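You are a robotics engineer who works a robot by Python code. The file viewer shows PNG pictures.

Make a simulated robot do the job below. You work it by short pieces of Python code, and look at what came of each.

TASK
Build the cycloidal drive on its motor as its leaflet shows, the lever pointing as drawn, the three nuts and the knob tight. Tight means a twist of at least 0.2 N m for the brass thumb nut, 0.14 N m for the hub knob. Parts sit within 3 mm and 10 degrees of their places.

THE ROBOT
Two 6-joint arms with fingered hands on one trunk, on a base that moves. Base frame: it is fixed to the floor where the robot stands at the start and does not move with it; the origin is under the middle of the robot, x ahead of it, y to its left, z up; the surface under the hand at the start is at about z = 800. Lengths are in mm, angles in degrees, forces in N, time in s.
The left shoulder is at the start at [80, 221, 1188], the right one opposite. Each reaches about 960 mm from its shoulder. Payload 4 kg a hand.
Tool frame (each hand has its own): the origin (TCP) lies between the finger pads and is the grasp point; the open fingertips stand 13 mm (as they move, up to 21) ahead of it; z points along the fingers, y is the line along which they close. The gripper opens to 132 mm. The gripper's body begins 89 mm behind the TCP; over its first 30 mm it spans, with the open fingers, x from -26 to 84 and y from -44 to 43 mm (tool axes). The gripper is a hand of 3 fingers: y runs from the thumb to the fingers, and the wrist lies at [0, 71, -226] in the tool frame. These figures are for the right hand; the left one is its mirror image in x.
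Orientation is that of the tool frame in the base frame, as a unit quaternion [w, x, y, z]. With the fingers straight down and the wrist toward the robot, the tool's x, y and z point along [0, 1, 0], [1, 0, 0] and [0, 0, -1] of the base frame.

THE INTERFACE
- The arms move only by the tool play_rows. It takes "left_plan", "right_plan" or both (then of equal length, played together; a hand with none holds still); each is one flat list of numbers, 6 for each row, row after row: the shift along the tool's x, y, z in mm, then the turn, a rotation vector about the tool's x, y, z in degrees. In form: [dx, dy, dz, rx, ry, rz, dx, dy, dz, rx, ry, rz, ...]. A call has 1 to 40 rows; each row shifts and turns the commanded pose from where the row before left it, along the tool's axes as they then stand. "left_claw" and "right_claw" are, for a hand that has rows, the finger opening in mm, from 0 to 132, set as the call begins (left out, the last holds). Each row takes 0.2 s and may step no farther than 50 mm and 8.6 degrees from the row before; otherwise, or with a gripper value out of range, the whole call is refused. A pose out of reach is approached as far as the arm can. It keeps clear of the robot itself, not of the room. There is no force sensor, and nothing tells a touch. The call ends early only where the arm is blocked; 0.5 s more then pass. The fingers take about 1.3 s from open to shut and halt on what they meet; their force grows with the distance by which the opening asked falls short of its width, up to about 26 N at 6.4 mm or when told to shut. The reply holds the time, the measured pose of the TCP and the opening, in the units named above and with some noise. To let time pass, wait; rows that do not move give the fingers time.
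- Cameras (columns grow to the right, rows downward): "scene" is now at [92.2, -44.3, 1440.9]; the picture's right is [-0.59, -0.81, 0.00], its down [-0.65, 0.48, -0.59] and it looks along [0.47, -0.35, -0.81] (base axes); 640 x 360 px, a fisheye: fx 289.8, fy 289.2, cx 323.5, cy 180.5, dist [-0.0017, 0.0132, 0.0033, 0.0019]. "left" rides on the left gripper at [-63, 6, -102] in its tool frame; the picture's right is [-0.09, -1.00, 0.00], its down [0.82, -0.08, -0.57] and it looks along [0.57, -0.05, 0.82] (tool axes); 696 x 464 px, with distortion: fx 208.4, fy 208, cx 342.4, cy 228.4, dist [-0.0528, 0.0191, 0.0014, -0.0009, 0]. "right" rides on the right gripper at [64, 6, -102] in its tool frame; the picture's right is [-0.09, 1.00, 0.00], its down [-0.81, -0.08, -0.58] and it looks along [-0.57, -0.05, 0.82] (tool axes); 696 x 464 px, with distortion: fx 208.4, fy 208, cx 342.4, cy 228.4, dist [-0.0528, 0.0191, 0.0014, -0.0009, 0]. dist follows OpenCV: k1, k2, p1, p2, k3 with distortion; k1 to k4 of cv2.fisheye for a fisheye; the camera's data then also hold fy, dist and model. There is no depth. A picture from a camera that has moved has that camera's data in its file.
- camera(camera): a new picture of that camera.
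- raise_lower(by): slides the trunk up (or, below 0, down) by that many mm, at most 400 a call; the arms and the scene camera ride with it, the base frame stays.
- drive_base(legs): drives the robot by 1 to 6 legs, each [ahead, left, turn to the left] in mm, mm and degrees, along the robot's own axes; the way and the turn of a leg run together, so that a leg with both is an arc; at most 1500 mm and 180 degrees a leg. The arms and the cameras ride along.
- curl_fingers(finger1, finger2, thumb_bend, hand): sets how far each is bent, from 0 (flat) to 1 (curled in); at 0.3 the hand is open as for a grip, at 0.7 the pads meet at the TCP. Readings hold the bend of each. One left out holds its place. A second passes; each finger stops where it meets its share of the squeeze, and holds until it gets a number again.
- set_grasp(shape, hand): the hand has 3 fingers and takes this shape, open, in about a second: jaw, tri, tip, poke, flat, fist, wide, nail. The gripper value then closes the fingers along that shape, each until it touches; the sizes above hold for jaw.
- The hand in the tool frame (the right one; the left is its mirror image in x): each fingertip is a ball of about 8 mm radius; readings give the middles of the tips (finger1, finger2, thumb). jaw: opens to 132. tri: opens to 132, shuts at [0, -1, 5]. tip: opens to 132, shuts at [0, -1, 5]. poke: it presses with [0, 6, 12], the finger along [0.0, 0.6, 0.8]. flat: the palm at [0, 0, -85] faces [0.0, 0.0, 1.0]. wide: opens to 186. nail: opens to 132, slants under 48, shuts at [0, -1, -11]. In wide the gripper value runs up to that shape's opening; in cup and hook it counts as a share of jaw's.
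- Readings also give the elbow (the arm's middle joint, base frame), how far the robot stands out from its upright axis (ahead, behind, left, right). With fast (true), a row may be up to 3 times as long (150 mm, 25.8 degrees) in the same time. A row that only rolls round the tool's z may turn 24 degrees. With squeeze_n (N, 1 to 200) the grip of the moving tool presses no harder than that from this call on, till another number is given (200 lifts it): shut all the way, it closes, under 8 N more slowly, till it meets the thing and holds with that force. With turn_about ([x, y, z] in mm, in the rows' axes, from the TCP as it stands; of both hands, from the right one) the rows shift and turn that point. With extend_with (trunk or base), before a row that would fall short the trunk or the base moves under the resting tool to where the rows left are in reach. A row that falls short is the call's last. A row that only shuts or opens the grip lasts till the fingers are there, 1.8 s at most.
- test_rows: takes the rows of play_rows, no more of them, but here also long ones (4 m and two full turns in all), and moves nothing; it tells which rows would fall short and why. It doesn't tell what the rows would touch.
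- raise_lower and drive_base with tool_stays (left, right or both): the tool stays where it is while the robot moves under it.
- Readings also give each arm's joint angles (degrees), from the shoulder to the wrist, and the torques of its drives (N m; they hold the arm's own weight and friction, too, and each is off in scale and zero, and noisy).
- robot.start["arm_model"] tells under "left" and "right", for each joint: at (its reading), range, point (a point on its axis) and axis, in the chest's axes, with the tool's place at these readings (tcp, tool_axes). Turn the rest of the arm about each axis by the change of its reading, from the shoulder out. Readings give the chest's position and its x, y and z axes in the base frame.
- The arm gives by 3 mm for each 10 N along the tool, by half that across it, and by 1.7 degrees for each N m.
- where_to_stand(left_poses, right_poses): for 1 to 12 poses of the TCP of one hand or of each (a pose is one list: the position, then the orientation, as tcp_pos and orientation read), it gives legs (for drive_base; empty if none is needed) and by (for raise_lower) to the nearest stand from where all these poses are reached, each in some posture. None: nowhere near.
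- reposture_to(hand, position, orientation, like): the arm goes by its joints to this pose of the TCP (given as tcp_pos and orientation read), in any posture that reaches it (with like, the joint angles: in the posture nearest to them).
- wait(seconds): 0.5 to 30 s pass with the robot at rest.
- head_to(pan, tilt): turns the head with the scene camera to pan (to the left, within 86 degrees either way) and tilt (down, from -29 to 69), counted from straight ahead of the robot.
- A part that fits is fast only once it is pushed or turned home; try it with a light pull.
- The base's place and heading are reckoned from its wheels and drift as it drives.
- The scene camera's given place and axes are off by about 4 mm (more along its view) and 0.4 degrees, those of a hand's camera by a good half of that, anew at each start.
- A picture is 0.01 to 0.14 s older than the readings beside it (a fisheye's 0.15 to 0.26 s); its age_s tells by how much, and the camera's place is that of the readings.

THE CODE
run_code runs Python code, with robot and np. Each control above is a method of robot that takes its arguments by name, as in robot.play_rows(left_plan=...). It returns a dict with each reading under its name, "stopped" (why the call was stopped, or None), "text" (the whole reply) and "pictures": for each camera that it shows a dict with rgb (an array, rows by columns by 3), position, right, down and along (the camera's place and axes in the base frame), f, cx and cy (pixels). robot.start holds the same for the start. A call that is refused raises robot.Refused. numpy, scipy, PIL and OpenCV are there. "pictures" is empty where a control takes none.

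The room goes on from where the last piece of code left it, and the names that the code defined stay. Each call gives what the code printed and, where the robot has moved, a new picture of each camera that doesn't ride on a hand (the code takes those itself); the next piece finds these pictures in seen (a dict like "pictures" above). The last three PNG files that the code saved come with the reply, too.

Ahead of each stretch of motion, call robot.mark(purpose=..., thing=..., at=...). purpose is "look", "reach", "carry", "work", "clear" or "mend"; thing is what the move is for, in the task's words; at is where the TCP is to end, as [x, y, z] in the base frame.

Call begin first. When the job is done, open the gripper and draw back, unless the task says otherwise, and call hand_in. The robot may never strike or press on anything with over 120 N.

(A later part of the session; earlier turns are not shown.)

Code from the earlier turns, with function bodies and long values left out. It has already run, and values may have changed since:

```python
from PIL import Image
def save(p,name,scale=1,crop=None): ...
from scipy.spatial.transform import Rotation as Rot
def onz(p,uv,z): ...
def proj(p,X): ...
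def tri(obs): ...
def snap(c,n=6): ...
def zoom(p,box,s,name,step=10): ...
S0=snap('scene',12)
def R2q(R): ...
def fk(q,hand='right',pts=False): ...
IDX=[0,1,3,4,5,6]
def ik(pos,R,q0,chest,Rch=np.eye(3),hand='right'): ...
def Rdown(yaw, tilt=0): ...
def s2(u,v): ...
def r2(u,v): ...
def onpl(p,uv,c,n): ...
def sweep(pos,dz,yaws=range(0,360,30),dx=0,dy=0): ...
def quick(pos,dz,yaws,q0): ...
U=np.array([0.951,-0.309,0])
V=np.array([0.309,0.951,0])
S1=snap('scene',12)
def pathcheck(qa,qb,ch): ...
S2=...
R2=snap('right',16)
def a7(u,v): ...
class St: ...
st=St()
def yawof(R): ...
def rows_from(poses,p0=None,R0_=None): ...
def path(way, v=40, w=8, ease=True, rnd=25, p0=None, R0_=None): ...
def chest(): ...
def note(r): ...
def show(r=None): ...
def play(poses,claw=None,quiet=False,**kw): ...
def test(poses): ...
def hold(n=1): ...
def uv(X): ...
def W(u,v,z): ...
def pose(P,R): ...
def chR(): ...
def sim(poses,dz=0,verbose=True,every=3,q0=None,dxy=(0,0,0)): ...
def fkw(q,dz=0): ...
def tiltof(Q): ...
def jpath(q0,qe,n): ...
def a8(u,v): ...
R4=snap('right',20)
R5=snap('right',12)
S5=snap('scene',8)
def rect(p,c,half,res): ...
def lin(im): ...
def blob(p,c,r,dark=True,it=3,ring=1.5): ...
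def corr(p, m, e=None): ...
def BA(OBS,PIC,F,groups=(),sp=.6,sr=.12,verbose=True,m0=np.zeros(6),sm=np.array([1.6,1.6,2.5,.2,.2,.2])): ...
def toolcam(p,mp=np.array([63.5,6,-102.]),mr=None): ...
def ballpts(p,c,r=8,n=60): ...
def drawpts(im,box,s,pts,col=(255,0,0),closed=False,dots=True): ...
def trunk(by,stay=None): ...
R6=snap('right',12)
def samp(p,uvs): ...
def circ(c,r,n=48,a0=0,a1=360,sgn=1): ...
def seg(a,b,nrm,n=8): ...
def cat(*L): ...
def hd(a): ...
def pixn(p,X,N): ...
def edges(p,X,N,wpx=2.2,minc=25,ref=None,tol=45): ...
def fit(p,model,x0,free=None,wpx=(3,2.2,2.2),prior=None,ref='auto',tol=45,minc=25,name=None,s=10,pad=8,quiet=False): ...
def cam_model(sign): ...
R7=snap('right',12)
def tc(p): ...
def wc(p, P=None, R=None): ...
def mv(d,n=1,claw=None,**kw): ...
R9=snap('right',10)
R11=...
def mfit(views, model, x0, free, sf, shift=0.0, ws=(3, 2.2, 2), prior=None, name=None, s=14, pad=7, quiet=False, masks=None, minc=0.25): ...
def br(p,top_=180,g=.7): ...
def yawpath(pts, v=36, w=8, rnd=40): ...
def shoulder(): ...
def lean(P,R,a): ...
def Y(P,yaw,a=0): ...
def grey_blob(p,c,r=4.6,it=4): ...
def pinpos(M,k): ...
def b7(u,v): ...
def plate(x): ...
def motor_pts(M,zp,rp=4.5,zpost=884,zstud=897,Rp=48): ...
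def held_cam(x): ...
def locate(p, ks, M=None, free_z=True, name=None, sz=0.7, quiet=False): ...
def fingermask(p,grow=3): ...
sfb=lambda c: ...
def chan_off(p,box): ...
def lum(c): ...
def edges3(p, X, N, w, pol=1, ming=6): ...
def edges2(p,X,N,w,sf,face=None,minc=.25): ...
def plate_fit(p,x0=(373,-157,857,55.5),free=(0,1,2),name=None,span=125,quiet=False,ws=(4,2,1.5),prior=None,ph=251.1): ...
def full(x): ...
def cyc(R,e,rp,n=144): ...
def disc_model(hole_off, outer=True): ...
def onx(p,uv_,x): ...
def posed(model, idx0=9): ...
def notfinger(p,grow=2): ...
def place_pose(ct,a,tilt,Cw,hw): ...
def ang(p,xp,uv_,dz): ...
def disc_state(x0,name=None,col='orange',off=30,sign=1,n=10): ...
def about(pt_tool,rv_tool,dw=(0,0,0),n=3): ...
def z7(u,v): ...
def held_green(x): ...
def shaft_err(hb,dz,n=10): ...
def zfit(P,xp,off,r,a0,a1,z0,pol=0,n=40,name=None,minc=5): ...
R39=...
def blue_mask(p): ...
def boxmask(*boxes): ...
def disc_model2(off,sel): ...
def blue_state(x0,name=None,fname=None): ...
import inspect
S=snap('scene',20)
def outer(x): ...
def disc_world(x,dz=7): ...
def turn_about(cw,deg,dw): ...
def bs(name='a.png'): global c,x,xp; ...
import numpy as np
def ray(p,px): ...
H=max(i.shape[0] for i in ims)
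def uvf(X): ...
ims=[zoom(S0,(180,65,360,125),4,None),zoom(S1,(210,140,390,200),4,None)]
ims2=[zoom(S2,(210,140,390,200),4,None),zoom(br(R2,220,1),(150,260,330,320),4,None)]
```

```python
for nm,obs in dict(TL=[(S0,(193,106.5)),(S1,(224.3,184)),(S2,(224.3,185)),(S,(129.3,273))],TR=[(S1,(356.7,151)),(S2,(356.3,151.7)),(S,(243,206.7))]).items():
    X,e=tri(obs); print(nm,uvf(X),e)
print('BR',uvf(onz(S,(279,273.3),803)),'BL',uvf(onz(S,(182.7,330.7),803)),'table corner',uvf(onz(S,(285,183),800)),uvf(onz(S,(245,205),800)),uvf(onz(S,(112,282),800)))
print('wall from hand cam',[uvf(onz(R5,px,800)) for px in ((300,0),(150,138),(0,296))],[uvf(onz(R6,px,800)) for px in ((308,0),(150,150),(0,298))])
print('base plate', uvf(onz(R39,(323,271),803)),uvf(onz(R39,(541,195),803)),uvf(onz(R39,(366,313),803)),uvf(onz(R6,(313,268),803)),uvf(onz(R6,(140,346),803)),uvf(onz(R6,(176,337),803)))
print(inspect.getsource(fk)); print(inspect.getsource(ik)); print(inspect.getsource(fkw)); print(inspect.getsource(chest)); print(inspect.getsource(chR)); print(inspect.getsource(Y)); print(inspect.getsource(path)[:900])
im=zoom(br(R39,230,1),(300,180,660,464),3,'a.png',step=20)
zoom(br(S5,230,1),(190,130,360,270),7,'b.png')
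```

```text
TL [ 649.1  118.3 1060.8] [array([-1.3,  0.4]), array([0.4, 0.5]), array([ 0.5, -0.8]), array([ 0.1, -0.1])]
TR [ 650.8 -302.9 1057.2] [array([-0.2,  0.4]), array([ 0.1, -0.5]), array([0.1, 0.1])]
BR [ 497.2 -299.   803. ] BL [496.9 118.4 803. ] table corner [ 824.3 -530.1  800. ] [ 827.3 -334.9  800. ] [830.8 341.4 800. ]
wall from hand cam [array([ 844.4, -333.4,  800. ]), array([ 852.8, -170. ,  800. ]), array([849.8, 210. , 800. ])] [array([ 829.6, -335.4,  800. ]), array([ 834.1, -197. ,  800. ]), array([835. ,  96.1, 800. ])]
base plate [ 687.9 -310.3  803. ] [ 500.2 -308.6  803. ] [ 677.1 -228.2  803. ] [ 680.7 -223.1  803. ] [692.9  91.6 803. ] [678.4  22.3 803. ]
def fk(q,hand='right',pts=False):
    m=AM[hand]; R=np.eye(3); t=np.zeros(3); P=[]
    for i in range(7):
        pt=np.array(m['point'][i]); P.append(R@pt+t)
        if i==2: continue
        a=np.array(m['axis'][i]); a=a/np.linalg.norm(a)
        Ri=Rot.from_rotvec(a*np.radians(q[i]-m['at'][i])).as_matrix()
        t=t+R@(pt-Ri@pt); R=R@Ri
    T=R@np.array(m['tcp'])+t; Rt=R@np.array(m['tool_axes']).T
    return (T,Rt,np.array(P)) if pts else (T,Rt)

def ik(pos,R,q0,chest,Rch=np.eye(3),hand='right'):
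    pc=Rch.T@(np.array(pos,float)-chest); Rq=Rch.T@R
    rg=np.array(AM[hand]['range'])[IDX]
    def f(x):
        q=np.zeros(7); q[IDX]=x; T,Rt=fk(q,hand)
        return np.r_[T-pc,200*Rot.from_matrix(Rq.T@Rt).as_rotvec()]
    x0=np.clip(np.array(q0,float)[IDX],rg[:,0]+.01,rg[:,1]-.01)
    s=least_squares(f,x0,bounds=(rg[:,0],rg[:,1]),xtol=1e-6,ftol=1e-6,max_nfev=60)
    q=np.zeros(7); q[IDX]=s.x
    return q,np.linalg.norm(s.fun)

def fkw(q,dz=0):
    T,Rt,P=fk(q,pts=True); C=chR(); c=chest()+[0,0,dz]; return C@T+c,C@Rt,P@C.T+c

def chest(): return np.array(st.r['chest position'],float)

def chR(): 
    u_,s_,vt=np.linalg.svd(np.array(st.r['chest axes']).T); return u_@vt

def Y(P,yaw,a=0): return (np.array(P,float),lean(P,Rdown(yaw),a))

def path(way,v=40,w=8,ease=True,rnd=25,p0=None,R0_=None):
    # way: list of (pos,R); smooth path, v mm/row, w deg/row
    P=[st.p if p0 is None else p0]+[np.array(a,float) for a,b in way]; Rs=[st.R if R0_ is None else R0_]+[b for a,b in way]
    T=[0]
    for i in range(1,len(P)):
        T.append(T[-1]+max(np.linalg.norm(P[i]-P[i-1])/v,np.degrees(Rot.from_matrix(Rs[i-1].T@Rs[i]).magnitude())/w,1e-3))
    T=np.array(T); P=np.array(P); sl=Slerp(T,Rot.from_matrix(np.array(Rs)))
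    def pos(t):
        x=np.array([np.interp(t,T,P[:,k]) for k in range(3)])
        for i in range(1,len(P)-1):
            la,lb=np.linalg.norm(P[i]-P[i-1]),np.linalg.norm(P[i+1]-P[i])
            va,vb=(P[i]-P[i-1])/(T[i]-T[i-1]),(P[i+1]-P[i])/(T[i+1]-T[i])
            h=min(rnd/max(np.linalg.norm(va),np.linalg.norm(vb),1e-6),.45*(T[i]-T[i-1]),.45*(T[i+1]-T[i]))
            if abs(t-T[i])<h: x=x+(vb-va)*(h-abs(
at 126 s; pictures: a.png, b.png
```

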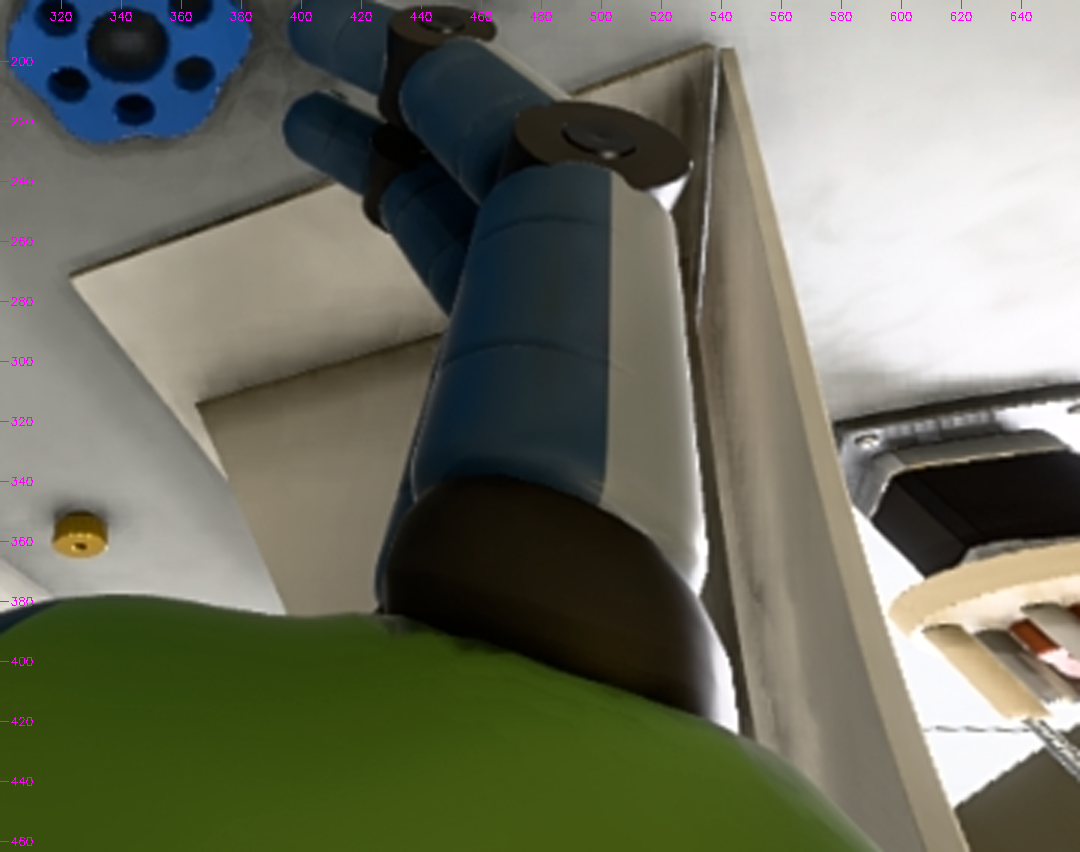

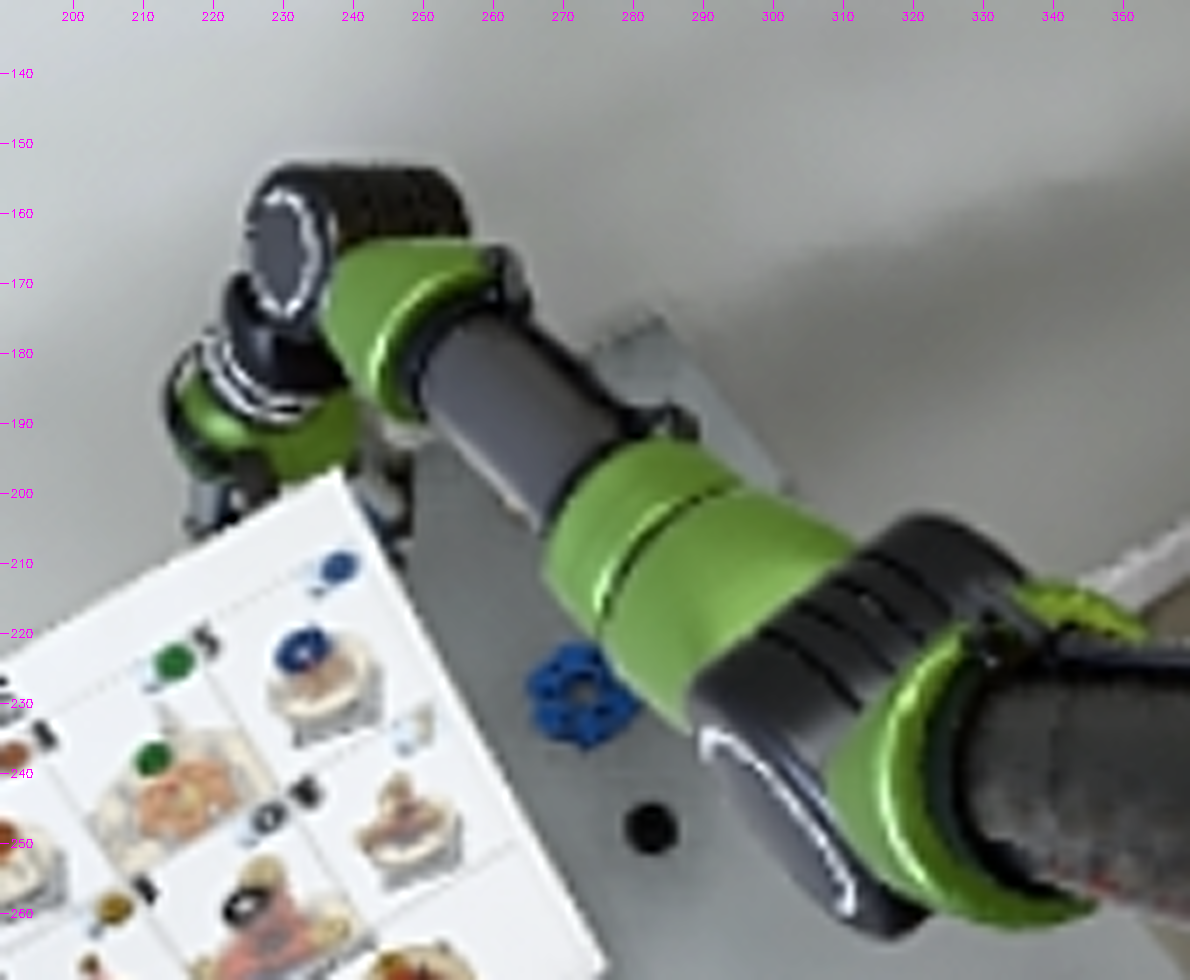

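```python
def T2B(X): X=np.atleast_2d(X); return np.c_[X@U,X@V,X[:,2]]
def d_board(Q):   # table frame points -> distance to the board slab
    a=np.array([499,803.]); b=np.array([653,1060.]); p=Q[:,[0,2]]-a; e=(b-a); t=np.clip(p@e/(e@e),0,1); d=np.linalg.norm(p-t[:,None]*e,axis=1)
    dv=np.maximum(np.maximum(-309-Q[:,1],Q[:,1]-120),0); return np.hypot(d,dv)-3
def d_rib(Q,v0):
    tri_=np.array([[500,803.],[682,803.],[653,1060.]]); p=Q[:,[0,2]]; ds=[]; ins=np.ones(len(p),bool)
    for i in range(3):
        a=tri_[i]; e=tri_[(i+1)%3]-a; t=np.clip((p-a)@e/(e@e),0,1); ds.append(np.linalg.norm(p-a-t[:,None]*e,axis=1)); ins&=(e[0]*(p-a)[:,1]-e[1]*(p-a)[:,0])>0
    d=np.where(ins,0,np.min(ds,0)); return np.hypot(d,Q[:,1]-v0)-3
def hand_pts(w=40):
    k=60+max(0,(w-40))*.27
    P=[(x,y,z,4) for x in(-24,24) for y,z in((k-4,-35),(k-4,-60),(w/2+12,5),(44,-100))]+[(x,y,z,4) for x in(-10,10) for y,z in((-k+4,-35),(-k+4,-60),(-w/2-12,5),(-44,-100))]
    P+=[(x,y,z,2) for x in(50,82) for y in(-18,30) for z in(-90,-125)]+[(0,0,-125,48),(0,20,-165,44),(0,45,-195,38)]
    return np.array(P,float)
def clear(q,C,c,w=40):
    T,Rt,P=fk(q,pts=True); T=C@T+c; Rt=C@Rt; P=P@C.T+c; H=hand_pts(w)
    wr=P[5]; el=P[3]; L=np.linalg.norm(el-wr); e=(el-wr)/L
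    arm=[(wr,50)]+[(wr+e*s,40 if (s<85 or s>190) else 36) for s in np.arange(20,L,15)]+[(el,62)]
    X=np.vstack([H[:,:3]@Rt.T+T,[a for a,b in arm]]); r=np.r_[H[:,3],[b for a,b in arm]]; Q=T2B(X); n=len(H)
    db=np.minimum(d_board(Q),np.minimum(d_rib(Q,-226),d_rib(Q,30)))-r; dw=830-Q[:,0]-r
    return dict(hand=db[:n].min().round(),arm=db[n:].min().round(),wall=dw.min().round())
def stance(th,dv=0,z=1548,du=0):
    return Rot.from_euler('z',-18.1+th,degrees=True).as_matrix(), np.array([-5.4,-206.5,z])+W(du,dv,0)
HUB=W(763.5,88.5,0); NUT3=W(768.5,-156,0)
for nm,P_,z_ in (('hub',HUB,833),('nut3',NUT3,814)):
  for th in (35,45,55,65):
    for zc in (1420,1460,1500,1548):
      out=[]
      for pt in (70,90,110,130):
        C,c=stance(th,0,zc); q,e=ik(P_+[0,0,z_],Rdown(pt-18),[0,40,0,30,-30,-80,-50],c,C)
        out.append('-' if e>1 else '%d:%s J4 %d J6 %d'%(pt,list(map(int,clear(q,C,c).values())),q[3],q[5]))
      print(nm,th,zc,out)
```

```text
hub 35 1420 ['-', '-', '-', '-']
hub 35 1460 ['-', '-', '-', '-']
hub 35 1500 ['-', '-', '-', '-']
hub 35 1548 ['-', '-', '-', '-']
hub 45 1420 ['-', '-', '-', '-']
hub 45 1460 ['-', '-', '-', '-']
hub 45 1500 ['-', '-', '-', '-']
hub 45 1548 ['-', '-', '-', '-']
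hub 55 1420 ['-', '-', '110:[22, 0, 19] J4 26 J6 -91', '130:[26, -22, 19] J4 43 J6 -85']
hub 55 1460 ['-', '-', '-', '130:[26, -7, 19] J4 25 J6 -76']
hub 55 1500 ['-', '-', '-', '-']
hub 55 1548 ['-', '-', '-', '-']
hub 65 1420 ['70:[54, 33, -8] J4 17 J6 -103', '90:[37, 3, 17] J4 35 J6 -103', '110:[22, -15, 19] J4 47 J6 -97', '130:[26, -30, 19] J4 56 J6 -87']
hub 65 1460 ['-', '-', '110:[22, 0, 19] J4 32 J6 -88', '130:[26, -19, 19] J4 46 J6 -81']
hub 65 1500 ['-', '-', '-', '130:[26, -5, 19] J4 28 J6 -72']
hub 65 1548 ['-', '-', '-', '-']
nut3 35 1420 ['70:[59, -3, -13] J4 34 J6 -103', '90:[49, -23, 12] J4 45 J6 -98', '110:[32, -33, 14] J4 55 J6 -89', '130:[38, -40, 14] J4 63 J6 -78']
nut3 35 1460 ['-', '90:[49, 1, 12] J4 28 J6 -89', '110:[32, -21, 14] J4 43 J6 -82', '130:[38, -40, 14] J4 53 J6 -72']
nut3 35 1500 ['-', '-', '110:[32, -1, 14] J4 19 J6 -71', '130:[38, -26, 14] J4 39 J6 -65']
nut3 35 1548 ['-', '-', '-', '-']
nut3 45 1420 ['70:[59, -23, -13] J4 50 J6 -109', '90:[49, -35, 12] J4 58 J6 -101', '110:[32, -34, 14] J4 65 J6 -91', '130:[38, -39, 14] J4 72 J6 -79']
nut3 45 1460 ['70:[59, 2, -13] J4 37 J6 -100', '90:[49, -17, 12] J4 47 J6 -94', '110:[32, -30, 14] J4 56 J6 -85', '130:[38, -43, 14] J4 63 J6 -74']
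nut3 45 1500 ['-', '90:[49, 7, 12] J4 30 J6 -84', '110:[32, -15, 14] J4 43 J6 -78', '130:[38, -34, 14] J4 52 J6 -67']
nut3 45 1548 ['-', '-', '-', '130:[38, -16, 14] J4 32 J6 -58']
nut3 55 1420 ['70:[59, -31, -13] J4 60 J6 -110', '90:[49, -38, 12] J4 66 J6 -101', '110:[32, -34, 14] J4 73 J6 -90', '130:[38, -40, 14] J4 78 J6 -78']
nut3 55 1460 ['70:[59, -12, -13] J4 49 J6 -103', '90:[49, -26, 12] J4 57 J6 -95', '110:[32, -34, 14] J4 64 J6 -85', '130:[38, -42, 14] J4 70 J6 -73']
nut3 55 1500 ['70:[59, 14, -13] J4 34 J6 -94', '90:[49, -6, 12] J4 45 J6 -88', '110:[32, -23, 14] J4 53 J6 -78', '130:[38, -37, 14] J4 61 J6 -67']
nut3 55 1548 ['-', '-', '110:[32, -5, 14] J4 34 J6 -69', '130:[38, -23, 14] J4 45 J6 -59']
nut3 65 1420 ['70:[59, -33, -13] J4 65 J6 -109', '90:[49, -39, 12] J4 71 J6 -100', '110:[32, -33, 14] J4 77 J6 -88', '130:[38, -41, 14] J4 82 J6 -77']
nut3 65 1460 ['70:[59, -19, -13] J4 56 J6 -103', '90:[49, -30, 12] J4 63 J6 -94', '110:[32, -37, 14] J4 69 J6 -83', '130:[38, -41, 14] J4 75 J6 -71']
nut3 65 1500 ['70:[59, 3, -13] J4 43 J6 -95', '90:[49, -13, 12] J4 52 J6 -87', '110:[32, -27, 14] J4 59 J6 -77', '130:[38, -38, 14] J4 66 J6 -65']
nut3 65 1548 ['-', '90:[49, 13, 12] J4 31 J6 -77', '110:[32, -11, 14] J4 43 J6 -69', '130:[38, -26, 14] J4 52 J6 -58']
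at 126 s; pictures: none, as the robot has not moved
```

```python
def best(P_,z_,th,dv,pt,du=0,J4=20):
    lo,hi=1250,1587; res=None
    for it in range(9):
        zc=(lo+hi)/2; C,c=stance(th,dv,zc,du); q,e=ik(P_+[0,0,z_],Rdown(pt-18),[0,40,0,40,-30,-80,-50],c,C)
        if e<1 and q[3]>=J4: lo=zc; res=(round(zc),list(map(int,clear(q,C,c).values())),q[IDX].round().astype(int).tolist())
        else: hi=zc
    return res
for th in (30,45,60):
    for dv in (150,250,350):
        print('hub',th,dv,[best(HUB,833,th,dv,pt) for pt in (95,110)])
for th in (45,55,65):
    for dv in (0,80):
        print('nut3',th,dv,[best(NUT3,814,th,dv,pt) for pt in (90,100)])
```

```text
hub 30 150 [(1400, [32, 10, 19], [-5, 52, 20, -34, -94, -56]), (1430, [22, 1, 19], [-5, 49, 20, -39, -84, -65])]
hub 30 250 [(1480, [32, 17, 19], [3, 44, 21, -37, -84, -58]), (1504, [22, 8, 19], [3, 42, 21, -42, -73, -67])]
hub 30 350 [(1528, [32, 23, 19], [13, 40, 20, -41, -74, -61]), (1548, [22, 15, 19], [13, 37, 20, -45, -64, -70])]
hub 45 150 [(1488, [32, 20, 19], [13, 44, 20, -35, -86, -53]), (1510, [22, 11, 19], [12, 41, 20, -40, -76, -62])]
hub 45 250 [(1544, [32, 25, 19], [22, 37, 21, -39, -77, -56]), (1563, [22, 16, 19], [21, 35, 21, -44, -67, -65])]
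hub 45 350 [(1575, [32, 31, 19], [32, 34, 21, -43, -68, -61]), (1586, [22, 17, 19], [32, 29, 28, -47, -61, -72])]
hub 60 150 [(1543, [32, 26, 19], [32, 38, 20, -37, -79, -53]), (1561, [22, 17, 19], [31, 36, 21, -43, -70, -61])]
hub 60 250 [(1582, [32, 31, 19], [42, 33, 20, -42, -70, -57]), (1586, [22, 13, 19], [42, 26, 33, -45, -65, -70])]
hub 60 350 [(1586, [32, 27, 19], [54, 26, 34, -44, -68, -69]), (1586, [22, 12, 19], [54, 20, 42, -46, -61, -82])]
nut3 45 0 [(1511, [49, 17, 12], [22, 39, 21, -37, -80, -54]), (1524, [38, 11, 14], [21, 38, 21, -40, -74, -59])]
nut3 45 80 [(1540, [49, 21, 12], [30, 36, 20, -40, -73, -57]), (1551, [38, 12, 14], [30, 35, 21, -44, -67, -63])]
nut3 55 0 [(1540, [49, 22, 12], [35, 36, 21, -38, -76, -54]), (1553, [38, 14, 14], [35, 35, 20, -42, -70, -59])]
nut3 55 80 [(1562, [49, 24, 12], [44, 34, 20, -42, -69, -58]), (1573, [38, 15, 14], [44, 32, 20, -46, -63, -63])]
nut3 65 0 [(1560, [49, 24, 12], [49, 34, 20, -41, -72, -55]), (1571, [38, 16, 14], [49, 33, 20, -44, -66, -60])]
nut3 65 80 [(1574, [49, 25, 12], [58, 32, 20, -44, -66, -60]), (1585, [38, 16, 14], [58, 31, 21, -48, -60, -65])]
at 126 s; pictures: none, as the robot has not moved
```

```python
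C,c=stance(47,260,1548,-8); q,e=ik(HUB+[0,0,833],Rdown(95-18),[0,40,0,40,-30,-80,-50],c,C); print(q.round(),e,clear(q,C,c))
def leg(du,dv,th,h0):
    # displacement in the table frame, turn th, from heading h0 (table frame)
    a=np.radians(h0+th/2); k=np.sinc(th/360); return [float((du*np.cos(a)+dv*np.sin(a))/k),float((-du*np.sin(a)+dv*np.cos(a))/k),float(th)]
def drive(legs):
    c0,C0=chest(),chR(); x0=np.array(st.r['robot x, y, heading'],float)
    r=robot.drive_base(legs=legs); note(r); x1=np.array(r['robot x, y, heading'],float)
    Rz=Rot.from_euler('z',x1[2]-x0[2],degrees=True).as_matrix(); st.p=Rz@(st.p-np.r_[x0[:2],0])+np.r_[x1[:2],0]; st.R=Rz@st.R
    print(r['robot x, y, heading'],r['stands out']); show(); return r
if e<1:
    ps=path([(st.p+[0,0,20],st.R),Y(st.p+W(-10,0,55),103)],v=14,rnd=8)
    play(ps)
    robot.mark(purpose='reach',thing='hub',at=(HUB+[0,0,833]).tolist())
    r=drive([leg(-8,260,47,0)])
```

```text
[ 26.  39.   0.  18. -40. -74. -56.] 2.310211797696432e-10 {'hand': np.float64(32.0), 'arm': np.float64(28.0), 'wall': np.float64(19.0)}
t 127.2 stop None tcp [ 364.6 -149.4  944.3] d [ 0.9  0.2 -0.5] drot [-0.   -0.   -0.14] yaw 102.9 w 55.5 q [-64.3, 19.0, 0.0, 71.2, -35.1, -110.8, -63.3] tau [0.03, 15.35, 0.46, 5.76, -0.29, -0.38, 0.07] chest [-5.4, -206.9, 1548.3]
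[67.8, 43.7, 28.5] [381.0, 290.0, 450.0, 310.0]
t 129.6 stop None tcp [277.8 356.9 942.8] d [-2.5  6.  -2. ] drot [-0.04 -0.16 -0.11] yaw 149.5 w 55.5 q [-64.3, 18.7, 0.0, 71.7, -35.1, -111.0, -63.4] tau [1.48, 13.34, 0.37, 5.97, -0.43, -0.36, -0.03] chest [65.7, 51.8, 1547.3]
at 130 s; pictures: scene
```

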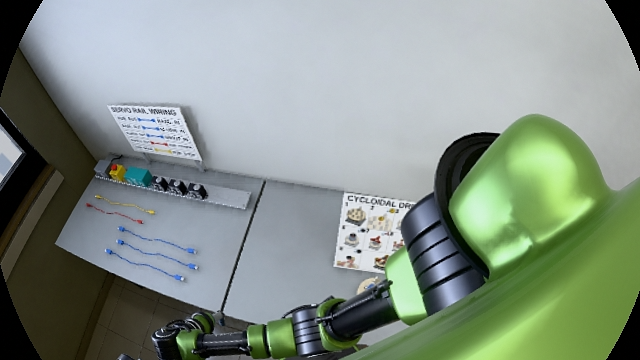

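```python
r=robot.camera(camera='scene'); print(r.keys()); print({k:r[k] for k in r if k in('chest position','robot x, y, heading','right_tcp_pos','t','chest axes')})
S8=snap('scene',12); print(S8['position'])
box=np.array((310,170,450,310)); im=zoom(S8,tuple(box),8,None)
pts=np.array([W(649.1,118.3,1060.8),W(496.9,118.4,803)]+[W(649,v,1060) for v in range(100,-300,-20)]+[W(497,v,803) for v in range(100,-300,-20)]+[W(830,v,800) for v in range(200,500,20)])
drawpts(im,box,8,proj(S8,pts)); drawpts(im,box,8,proj(S8,circ([375.5,-152,856],55)[0]),(0,0,255)); Image.fromarray(im).save('a.png')
```

```text
dict_keys(['stopped', 'text', 'taken', 'pictures'])
{}
[ 165.1   58.7 1801.3]
at 130 s; pictures: a.png
```

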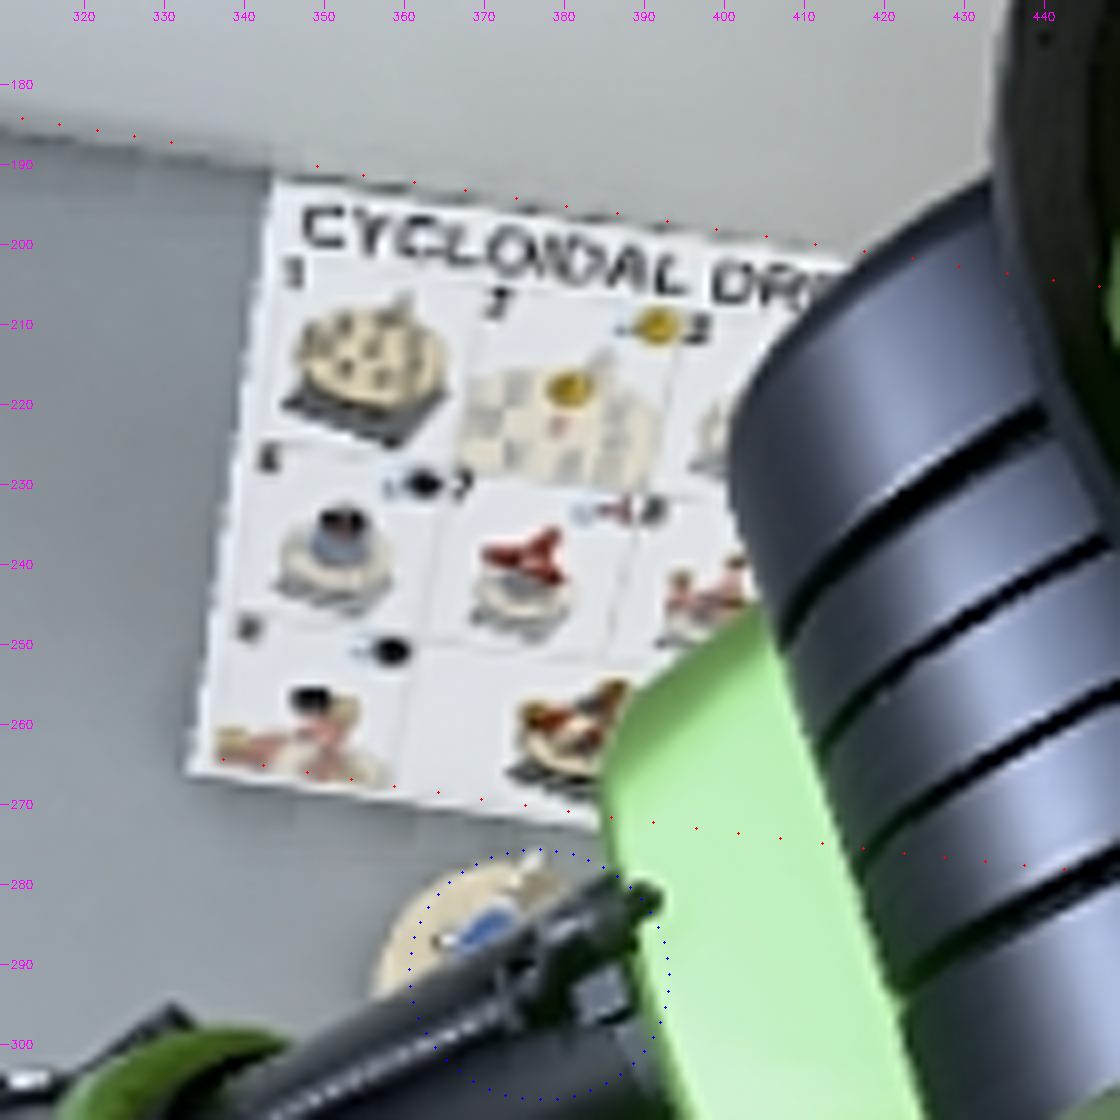

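```python
print(st.r['text'][-900:])
r=robot.wait(seconds=0.5); note(r); print(r['text'][-700:]); show()
P_=[robot.camera(camera='right')['pictures']['right']['position'] for i in range(8)]; print(np.mean(P_,0),np.std(P_,0))
```

```text
.7, 4.3], [11.8, 74.1, 5.3], [0.2, -75.5, 4.3]]
left_joint angles: [32.8, -23.6, 0.0, 123.7, -27.6, -106.3, -32.1]
left_joint torques: [-0.3, 0.38, -0.01, 8.26, -0.36, -0.06, 0.04]
left_elbow: [-23.5, 175.2, 1188.1]
right_tcp_pos: [277.8, 356.9, 942.8]
right_orientation: [0.001, -0.496, 0.868, -0.001]
right_width: 55.5
right_shape: jaw
right_bend: [0.54, 0.53, 0.53]
right_fingertips: [[12.6, 34.9, 5.2], [-12.5, 34.5, 4.7], [0.3, -36.9, 2.9]]
right_joint angles: [-64.3, 18.7, 0.0, 71.7, -35.1, -111.0, -63.4]
right_joint torques: [1.48, 13.34, 0.37, 5.97, -0.43, -0.36, -0.03]
right_elbow: [234.3, 46.5, 1205.8]
trunk travel left (down, up): [-801.0, 39.0]
robot x, y, heading: [67.8, 43.7, 28.5]
stands out: [381.0, 290.0, 450.0, 310.0]
chest position: [65.7, 51.8, 1547.3]
chest axes: [[0.8777, 0.4793, -0.0016], [-0.4793, 0.8777, -0.0043], [-0.0006, 0.0046, 1.0]]
head pan, tilt: [-36.0, 53.9]
[-20.6, 176.9, 1188.5]
right_tcp_pos: [278.6, 354.5, 943.1]
right_orientation: [0.0, -0.496, 0.868, 0.0]
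right_width: 55.5
right_shape: jaw
right_bend: [0.54, 0.53, 0.53]
right_fingertips: [[12.6, 34.9, 5.2], [-12.5, 34.5, 4.7], [0.3, -36.9, 2.9]]
right_joint angles: [-64.3, 19.0, 0.0, 71.2, -35.1, -110.9, -63.2]
right_joint torques: [0.48, 15.02, 0.43, 5.88, -0.4, -0.33, -0.03]
right_elbow: [233.6, 50.8, 1207.2]
trunk travel left (down, up): [-801.0, 39.0]
robot x, y, heading: [67.9, 43.5, 28.5]
stands out: [381.0, 290.0, 449.0, 314.0]
chest position: [67.2, 47.9, 1548.1]
chest axes: [[0.8777, 0.4792, -0.0011], [-0.4792, 0.8777, -0.0014], [0.0003, 0.0018, 1.0]]
head pan, tilt: [-36.0, 53.9]
t 130.1 stop None tcp [278.6 354.5 943.1] d [-1.7  3.6 -1.7] drot [-0.   -0.   -0.11] yaw 149.5 w 55.5 q [-64.3, 19.0, 0.0, 71.2, -35.1, -110.9, -63.2] tau [0.48, 15.02, 0.43, 5.88, -0.4, -0.33, -0.03] chest [67.2, 47.9, 1548.1]
[ 241.   302.8 1045.1] [0. 0. 0.]
at 130 s; pictures: scene
```

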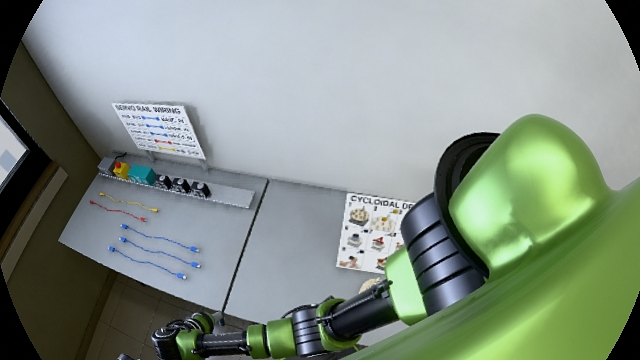

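```python
S8=snap('scene',8); print(proj(S8,np.array([W(649.1,118.3,1060.8),W(496.9,118.4,803)])).round(1))
zoom(S8,(325,180,375,280),8,'a.png')
st.C,st.c=stance(46.6,0); st.c=np.array([67.9,43.3,1548.2])
def chk(ps,w=40,q0=None,every=2):
    q=st.q.copy() if q0 is None else q0; mn=dict(hand=999,arm=999,wall=999); worst=0
    for i,(P,Q) in enumerate(ps):
        qn,e=ik(P,Q,q,st.c,st.C); cl=clear(qn,st.C,st.c,w); j=np.abs(qn-q).max(); q=qn; worst=max(worst,e)
        for k in mn: mn[k]=min(mn[k],cl[k])
        if every and (i%every==0 or e>1 or i==len(ps)-1): print(i,uv(P),round(yawof(Q)+18),q[IDX].round(),'e',round(e,1),'j',round(j),[int(v) for v in cl.values()])
    print('min',mn,'worst',round(worst,1)); return worst,mn
def YT(u,v,z,pt,a=0): return Y(W(u,v,z),pt-18,a)
ps=path([YT(400,310,1050,165,6),YT(610,185,1105,152,10),YT(735,110,1085,125,10),YT(757,92,990,105,2),YT(762,89,900,96),YT(763,88.5,833,95)],v=42,w=8,rnd=40)
chk(ps); print(test(ps)[:300])
```

```text
[[348.2 190.5]
 [336.8 264.6]]
0 [176. 412. 952.] 167 [ -63.   16.   76.  -36. -112.  -66.] e 0.0 j 5 [417, 379, 549]
2 [246. 380. 983.] 167 [ -56.    8.   93.  -40. -113.  -76.] e 0.0 j 8 [362, 346, 521]
4 [ 316.  348. 1013.] 166 [ -47.    1.  106.  -43. -111.  -86.] e 0.0 j 6 [307, 329, 454]
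6 [ 386.  316. 1043.] 165 [ -36.   -3.  115.  -43. -107.  -96.] e 0.0 j 6 [251, 323, 385]
8 [ 456.  277. 1065.] 161 [ -24.   -5.  121.  -43. -104. -104.] e 0.0 j 6 [188, 324, 316]
10 [ 525.  235. 1083.] 157 [ -11.   -5.  124.  -42.  -99. -111.] e 0.0 j 6 [124, 294, 249]
12 [ 595.  194. 1100.] 153 [   1.   -2.  123.  -40.  -95. -118.] e 0.0 j 6 [64, 257, 182]
14 [ 665.  152. 1096.] 140 [  12.    3.  116.  -40.  -95. -115.] e 0.0 j 5 [38, 219, 118]
16 [ 729.  113. 1078.] 125 [  20.   10.  104.  -41.  -96. -106.] e 0.0 j 6 [33, 179, 63]
18 [ 751.   97. 1015.] 110 [ 23.  17.  86. -41. -99. -93.] e 0.0 j 10 [34, 128, 40]
20 [760.  90. 937.] 100 [ 25.  22.  65. -39. -95. -78.] e 0.0 j 11 [14, 74, 24]
22 [763.  89. 854.] 95 [ 25.  31.  36. -39. -82. -63.] e 0.0 j 16 [32, 28, 19]
23 [763.  88. 833.] 95 [ 25.  39.  17. -40. -74. -56.] e 0.0 j 19 [31, 28, 19]
min {'hand': np.float64(10.0), 'arm': np.float64(28.0), 'wall': np.float64(19.0)} worst 0.0
every row is in reach
right fingertips at the last pose, as now bent (base frame): [[746.0, -112.0, 827.0], [770.0, -118.0, 828.0], [742.0, -185.0, 829.0]]
at 130 s; pictures: scene, a.png
```

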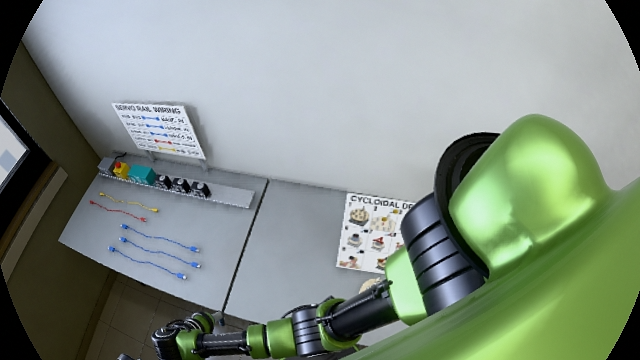

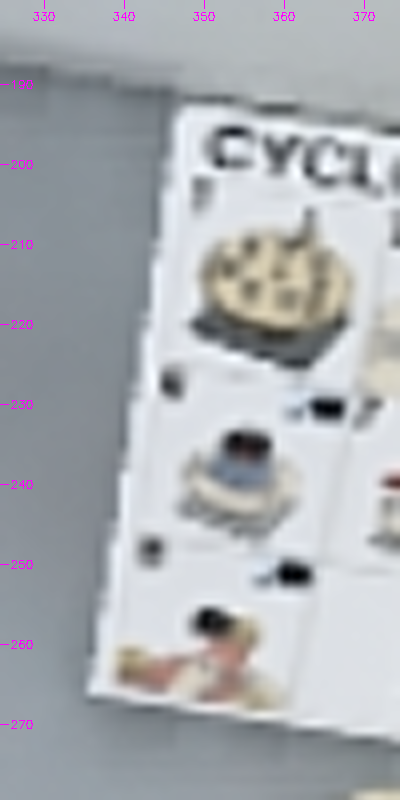

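```python
ps=path([YT(420,330,1010,162,6),YT(640,235,1035,135,10),YT(742,165,1000,108,4),YT(758,135,930,99),YT(762,92,880,96),YT(763,88.5,833,95)],v=42,w=8,rnd=35)
chk(ps,w=34); print(test(ps)[:300])
ps1=path([YT(420,330,1010,162,6),YT(640,235,1035,135,10),YT(738,168,1003,109,4)],v=42,w=8,rnd=35)
w_,mn=chk(ps1,every=0)
if w_<1 and min(mn.values())>25:
    play(ps1,claw=34)
    R51=snap('right',10); P51=wc(R51); save(br(R51,230,.9),'a.png',2)
```

```text
0 [177. 414. 950.] 167 [ -62.   17.   76.  -36. -111.  -66.] e 0.0 j 4 [416, 380, 549]
2 [252. 388. 968.] 166 [ -55.    9.   89.  -39. -111.  -74.] e 0.0 j 6 [356, 347, 517]
4 [328. 362. 987.] 164 [ -45.    3.   99.  -42. -108.  -82.] e 0.0 j 5 [297, 329, 442]
6 [ 403.  335. 1006.] 162 [ -34.   -0.  106.  -42. -103.  -91.] e 0.0 j 6 [239, 321, 368]
8 [ 478.  305. 1017.] 155 [ -22.   -1.  108.  -42. -100.  -94.] e 0.0 j 6 [176, 304, 295]
10 [ 553.  272. 1025.] 146 [-11.   1. 107. -42. -99. -96.] e 0.0 j 6 [114, 256, 224]
12 [ 628.  240. 1032.] 136 [ -0.   5. 103. -42. -97. -96.] e 0.0 j 5 [64, 211, 156]
14 [ 689.  201. 1018.] 122 [   9.   12.   92.  -42. -100.  -91.] e 0.0 j 6 [48, 165, 103]
16 [740. 163. 990.] 107 [  16.   20.   77.  -40. -101.  -82.] e 0.0 j 9 [12, 126, 49]
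18 [758. 127. 922.] 99 [ 21.  26.  56. -38. -95. -72.] e 0.0 j 10 [25, 75, 24]
20 [762.  90. 853.] 95 [ 25.  31.  35. -39. -82. -63.] e 0.0 j 14 [33, 28, 20]
21 [763.  88. 833.] 95 [ 25.  39.  17. -40. -74. -56.] e 0.0 j 18 [31, 28, 19]
min {'hand': np.float64(12.0), 'arm': np.float64(28.0), 'wall': np.float64(19.0)} worst 0.0
every row is in reach
right fingertips at the last pose, as now bent (base frame): [[746.0, -112.0, 828.0], [770.0, -118.0, 828.0], [742.0, -185.0, 829.0]]
min {'hand': np.float64(23.0), 'arm': np.float64(136.0), 'wall': np.float64(52.0)} worst 0.0
at 130 s; pictures: scene
```

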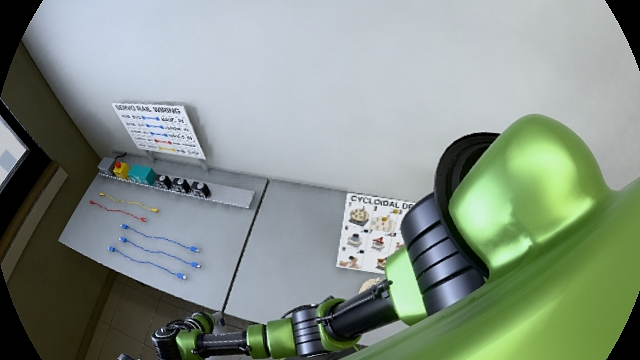

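```python
way=[YT(420,330,1000,162,6),YT(640,245,1020,135,10),YT(745,188,985,106,4),YT(760,150,925,98),YT(762,92,880,96),YT(763,88.5,833,95)]
ps=path(way,v=25,w=8,rnd=35); chk(ps,w=34,every=3)
ps1=path(way[:3],v=42,w=8,rnd=35)
w_,mn=chk(ps1,every=0); t=test(ps1); print(t[:30])
if w_<1 and min(mn.values())>25 and 'every row' in t:
    play(ps1,claw=34)
    R51=snap('right',10); P51=wc(R51); save(br(R51,230,.9),'a.png',2)
```

```text
0 [170. 416. 947.] 167 [ -63.   18.   74.  -36. -111.  -65.] e 0.0 j 3 [422, 384, 553]
3 [238. 393. 962.] 166 [ -56.   10.   86.  -39. -111.  -72.] e 0.0 j 4 [367, 352, 525]
6 [306. 369. 976.] 164 [ -48.    4.   96.  -41. -108.  -79.] e 0.0 j 3 [312, 333, 464]
9 [375. 346. 990.] 163 [ -38.    0.  103.  -42. -104.  -87.] e 0.0 j 3 [258, 323, 396]
12 [ 443.  321. 1002.] 159 [ -28.   -1.  106.  -42. -100.  -92.] e 0.0 j 3 [204, 319, 329]
15 [ 512.  294. 1008.] 151 [-17.  -0. 106. -42. -98. -93.] e 0.0 j 3 [148, 279, 263]
18 [ 581.  268. 1015.] 142 [ -7.   3. 103. -42. -97. -94.] e 0.0 j 3 [99, 235, 199]
21 [ 648.  240. 1016.] 133 [  2.   8.  97. -42. -96. -92.] e 0.0 j 3 [63, 192, 138]
24 [711. 207. 996.] 115 [  10.   17.   82.  -41. -100.  -84.] e 0.0 j 6 [34, 148, 83]
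27 [752. 171. 958.] 102 [ 16.  25.  64. -39. -99. -74.] e 0.0 j 6 [24, 111, 35]
30 [761. 123. 904.] 97 [ 22.  28.  50. -38. -92. -69.] e 0.0 j 3 [36, 64, 21]
33 [763.  89. 845.] 95 [ 25.  33.  30. -39. -80. -61.] e 0.0 j 12 [32, 26, 19]
34 [763.  88. 833.] 95 [ 25.  39.  17. -40. -74. -56.] e 0.0 j 14 [31, 28, 19]
min {'hand': np.float64(19.0), 'arm': np.float64(26.0), 'wall': np.float64(19.0)} worst 0.0
min {'hand': np.float64(25.0), 'arm': np.float64(133.0), 'wall': np.float64(45.0)} worst 0.0
every row is in reach
right fi
at 130 s; pictures: scene
```

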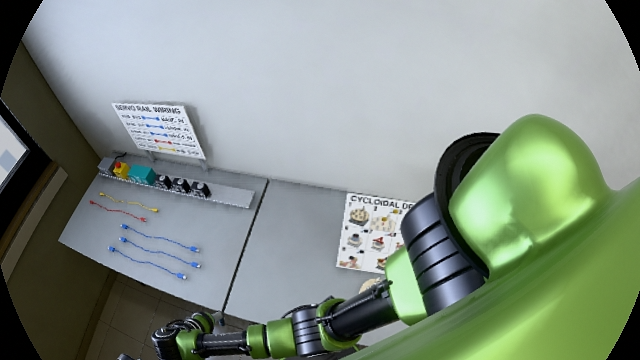

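```python
way=[YT(420,330,1000,162,6),YT(640,255,1015,135,10),YT(742,202,980,106,4),YT(760,160,920,98),YT(762,92,878,96),YT(763,88.5,833,95)]
ps=path(way,v=25,w=8,rnd=35); chk(ps,w=34,every=0)
ps1=path(way[:3],v=42,w=8,rnd=35)
w_,mn=chk(ps1,every=0); t=test(ps1); print(t[:30])
if w_<1 and min(mn.values())>24 and 'every row' in t:
    play(ps1,claw=34)
    R51=snap('right',10); P51=wc(R51); save(br(R51,230,.9),'a.png',2)
```

```text
min {'hand': np.float64(24.0), 'arm': np.float64(26.0), 'wall': np.float64(19.0)} worst 0.0
min {'hand': np.float64(36.0), 'arm': np.float64(137.0), 'wall': np.float64(48.0)} worst 0.0
every row is in reach
right fi
t 134.7 stop None tcp [765.7 -34.2 977.7] d [-2.4  3.  -2.3] drot [-0.14 -0.28 -0.3 ] yaw 87.7 w 33.2 q [12.8, 23.3, 0.0, 70.8, -39.3, -101.4, -75.9] tau [0.25, 16.86, 0.47, 5.6, -0.46, -0.15, 0.07] chest [68.4, 47.4, 1548.6]
at 135 s; pictures: scene, a.png
```

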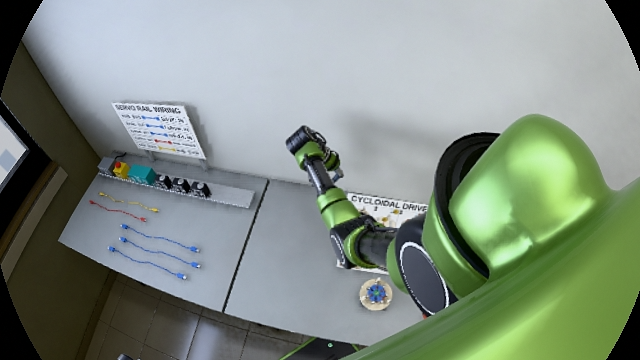

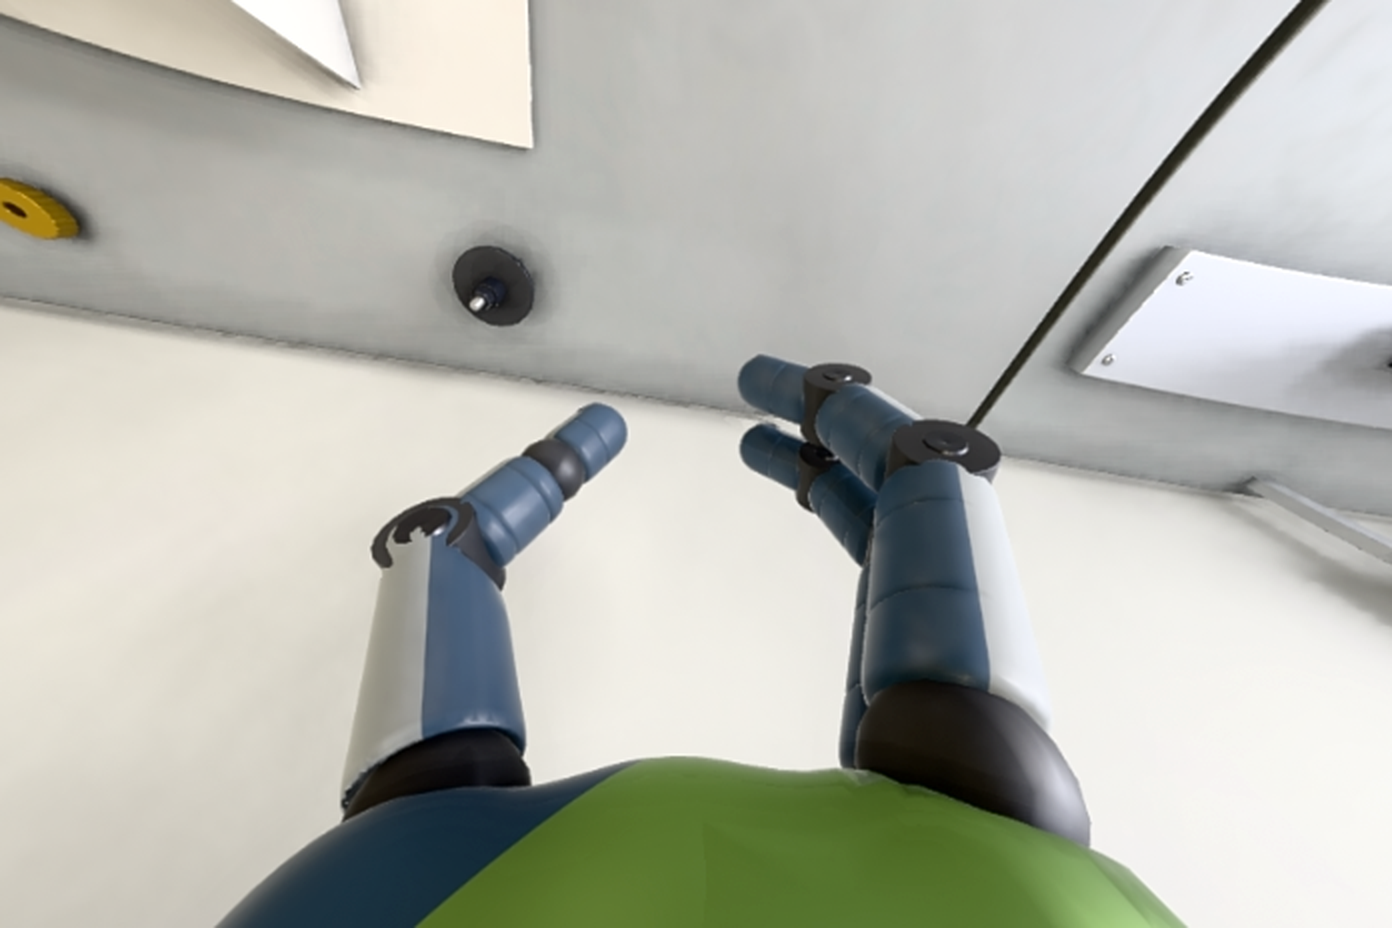

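```python
print('plate corner',uvf(onz(P51,(266.5,74.3),803)),'edge',uvf(onz(P51,(0,8),803)),'rib',uvf(onz(P51,(180,44),803)))
print('wall',[uvf(onz(P51,px,800)) for px in ((0,148.5),(130,169),(265,190.5),(370,208),(520,232))])
print('nut3',uvf(onz(P51,(7.5,105),811)))
xh=mfit([P51],lambda x:circ(x[:3],x[3],60),np.r_[onz(P51,(247,143),817),24],[0,1,3],-1,ws=(3,2),name='a.png',s=16); print(uvf(xh[:3]))
print('tip',uvf(onz(P51,(237.7,152.7),845)))
```

```text
plate corner [692.9 113.5 803. ] edge [ 695.6 -106.4  803. ] rib [682.9  29.7 803. ]
wall [array([ 836.1, -216.5,  800. ]), array([836.1, -79.9, 800. ]), array([839.3, 106.4, 800. ]), array([842.6, 269.7, 800. ]), array([843.6, 556.9, 800. ])]
nut3 [ 774.7 -155.2  811. ]
fit [ 757.71 -149.93  817.     24.24] sd [0.08 0.09 0.06] n [60] med 0.28
[766.9  91.5 817. ]
tip [768.6  91.  845. ]
at 135 s; pictures: a.png
```

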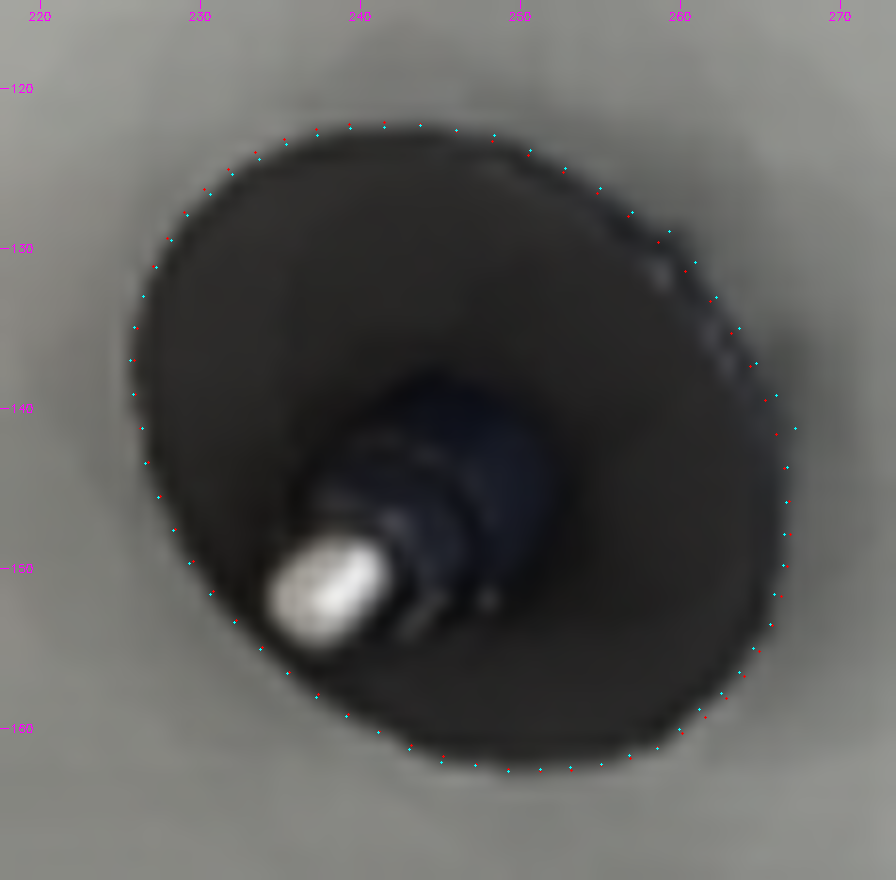

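```python
way=[YT(763,162,920,98),YT(766,100,880,96),YT(767,91.3,866,95.5)]
ps1=path(way,v=25,w=8,rnd=25); w_,mn=chk(ps1,w=34,every=0); t=test(ps1+[YT(767,91.3,831,95.5)]); print(t[:30])
chk([YT(767,91.3,833,95.5)],q0=np.array([25,39,0,25,-40,-74,-56.]))
if w_<1 and min(mn.values())>12 and 'every row' in t:
    play(ps1)
    R52=snap('right',16); P52=wc(R52); save(br(R52,230,.9),'a.png',2)
    xh=mfit([P52],lambda x:circ(x[:3],x[3],60),np.r_[W(767,91.3,817),24],[0,1,3],-1,ws=(4,2),name='b.png',s=14,masks=[notfinger(R52)]); print(uvf(xh[:3]))
```

```text
min {'hand': np.float64(27.0), 'arm': np.float64(37.0), 'wall': np.float64(15.0)} worst 0.0
every row is in reach
right fi
0 [767.  91. 833.] 96 [ 25.  41.  12. -41. -71. -54.] e 1.8 j 13 [34, 33, 17]
min {'hand': np.float64(34.0), 'arm': np.float64(33.0), 'wall': np.float64(17.0)} worst 1.8
t 136.9 stop None tcp [ 754.9 -147.7  865. ] d [-2.7  2.5 -1. ] drot [-0.23  0.02 -0.02] yaw 77.5 w 33.2 q [25.2, 29.3, 0.0, 41.7, -38.5, -85.2, -65.7] tau [0.78, 16.65, 0.4, 5.38, -0.52, -0.37, 0.01] chest [68.6, 47.1, 1548.6]
fit [ 756.78 -149.51  817.     23.98] sd [0.06 0.07 0.05] n [53] med 0.25
[765.9  91.7 817. ]
at 137 s; pictures: scene, a.png, b.png
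```

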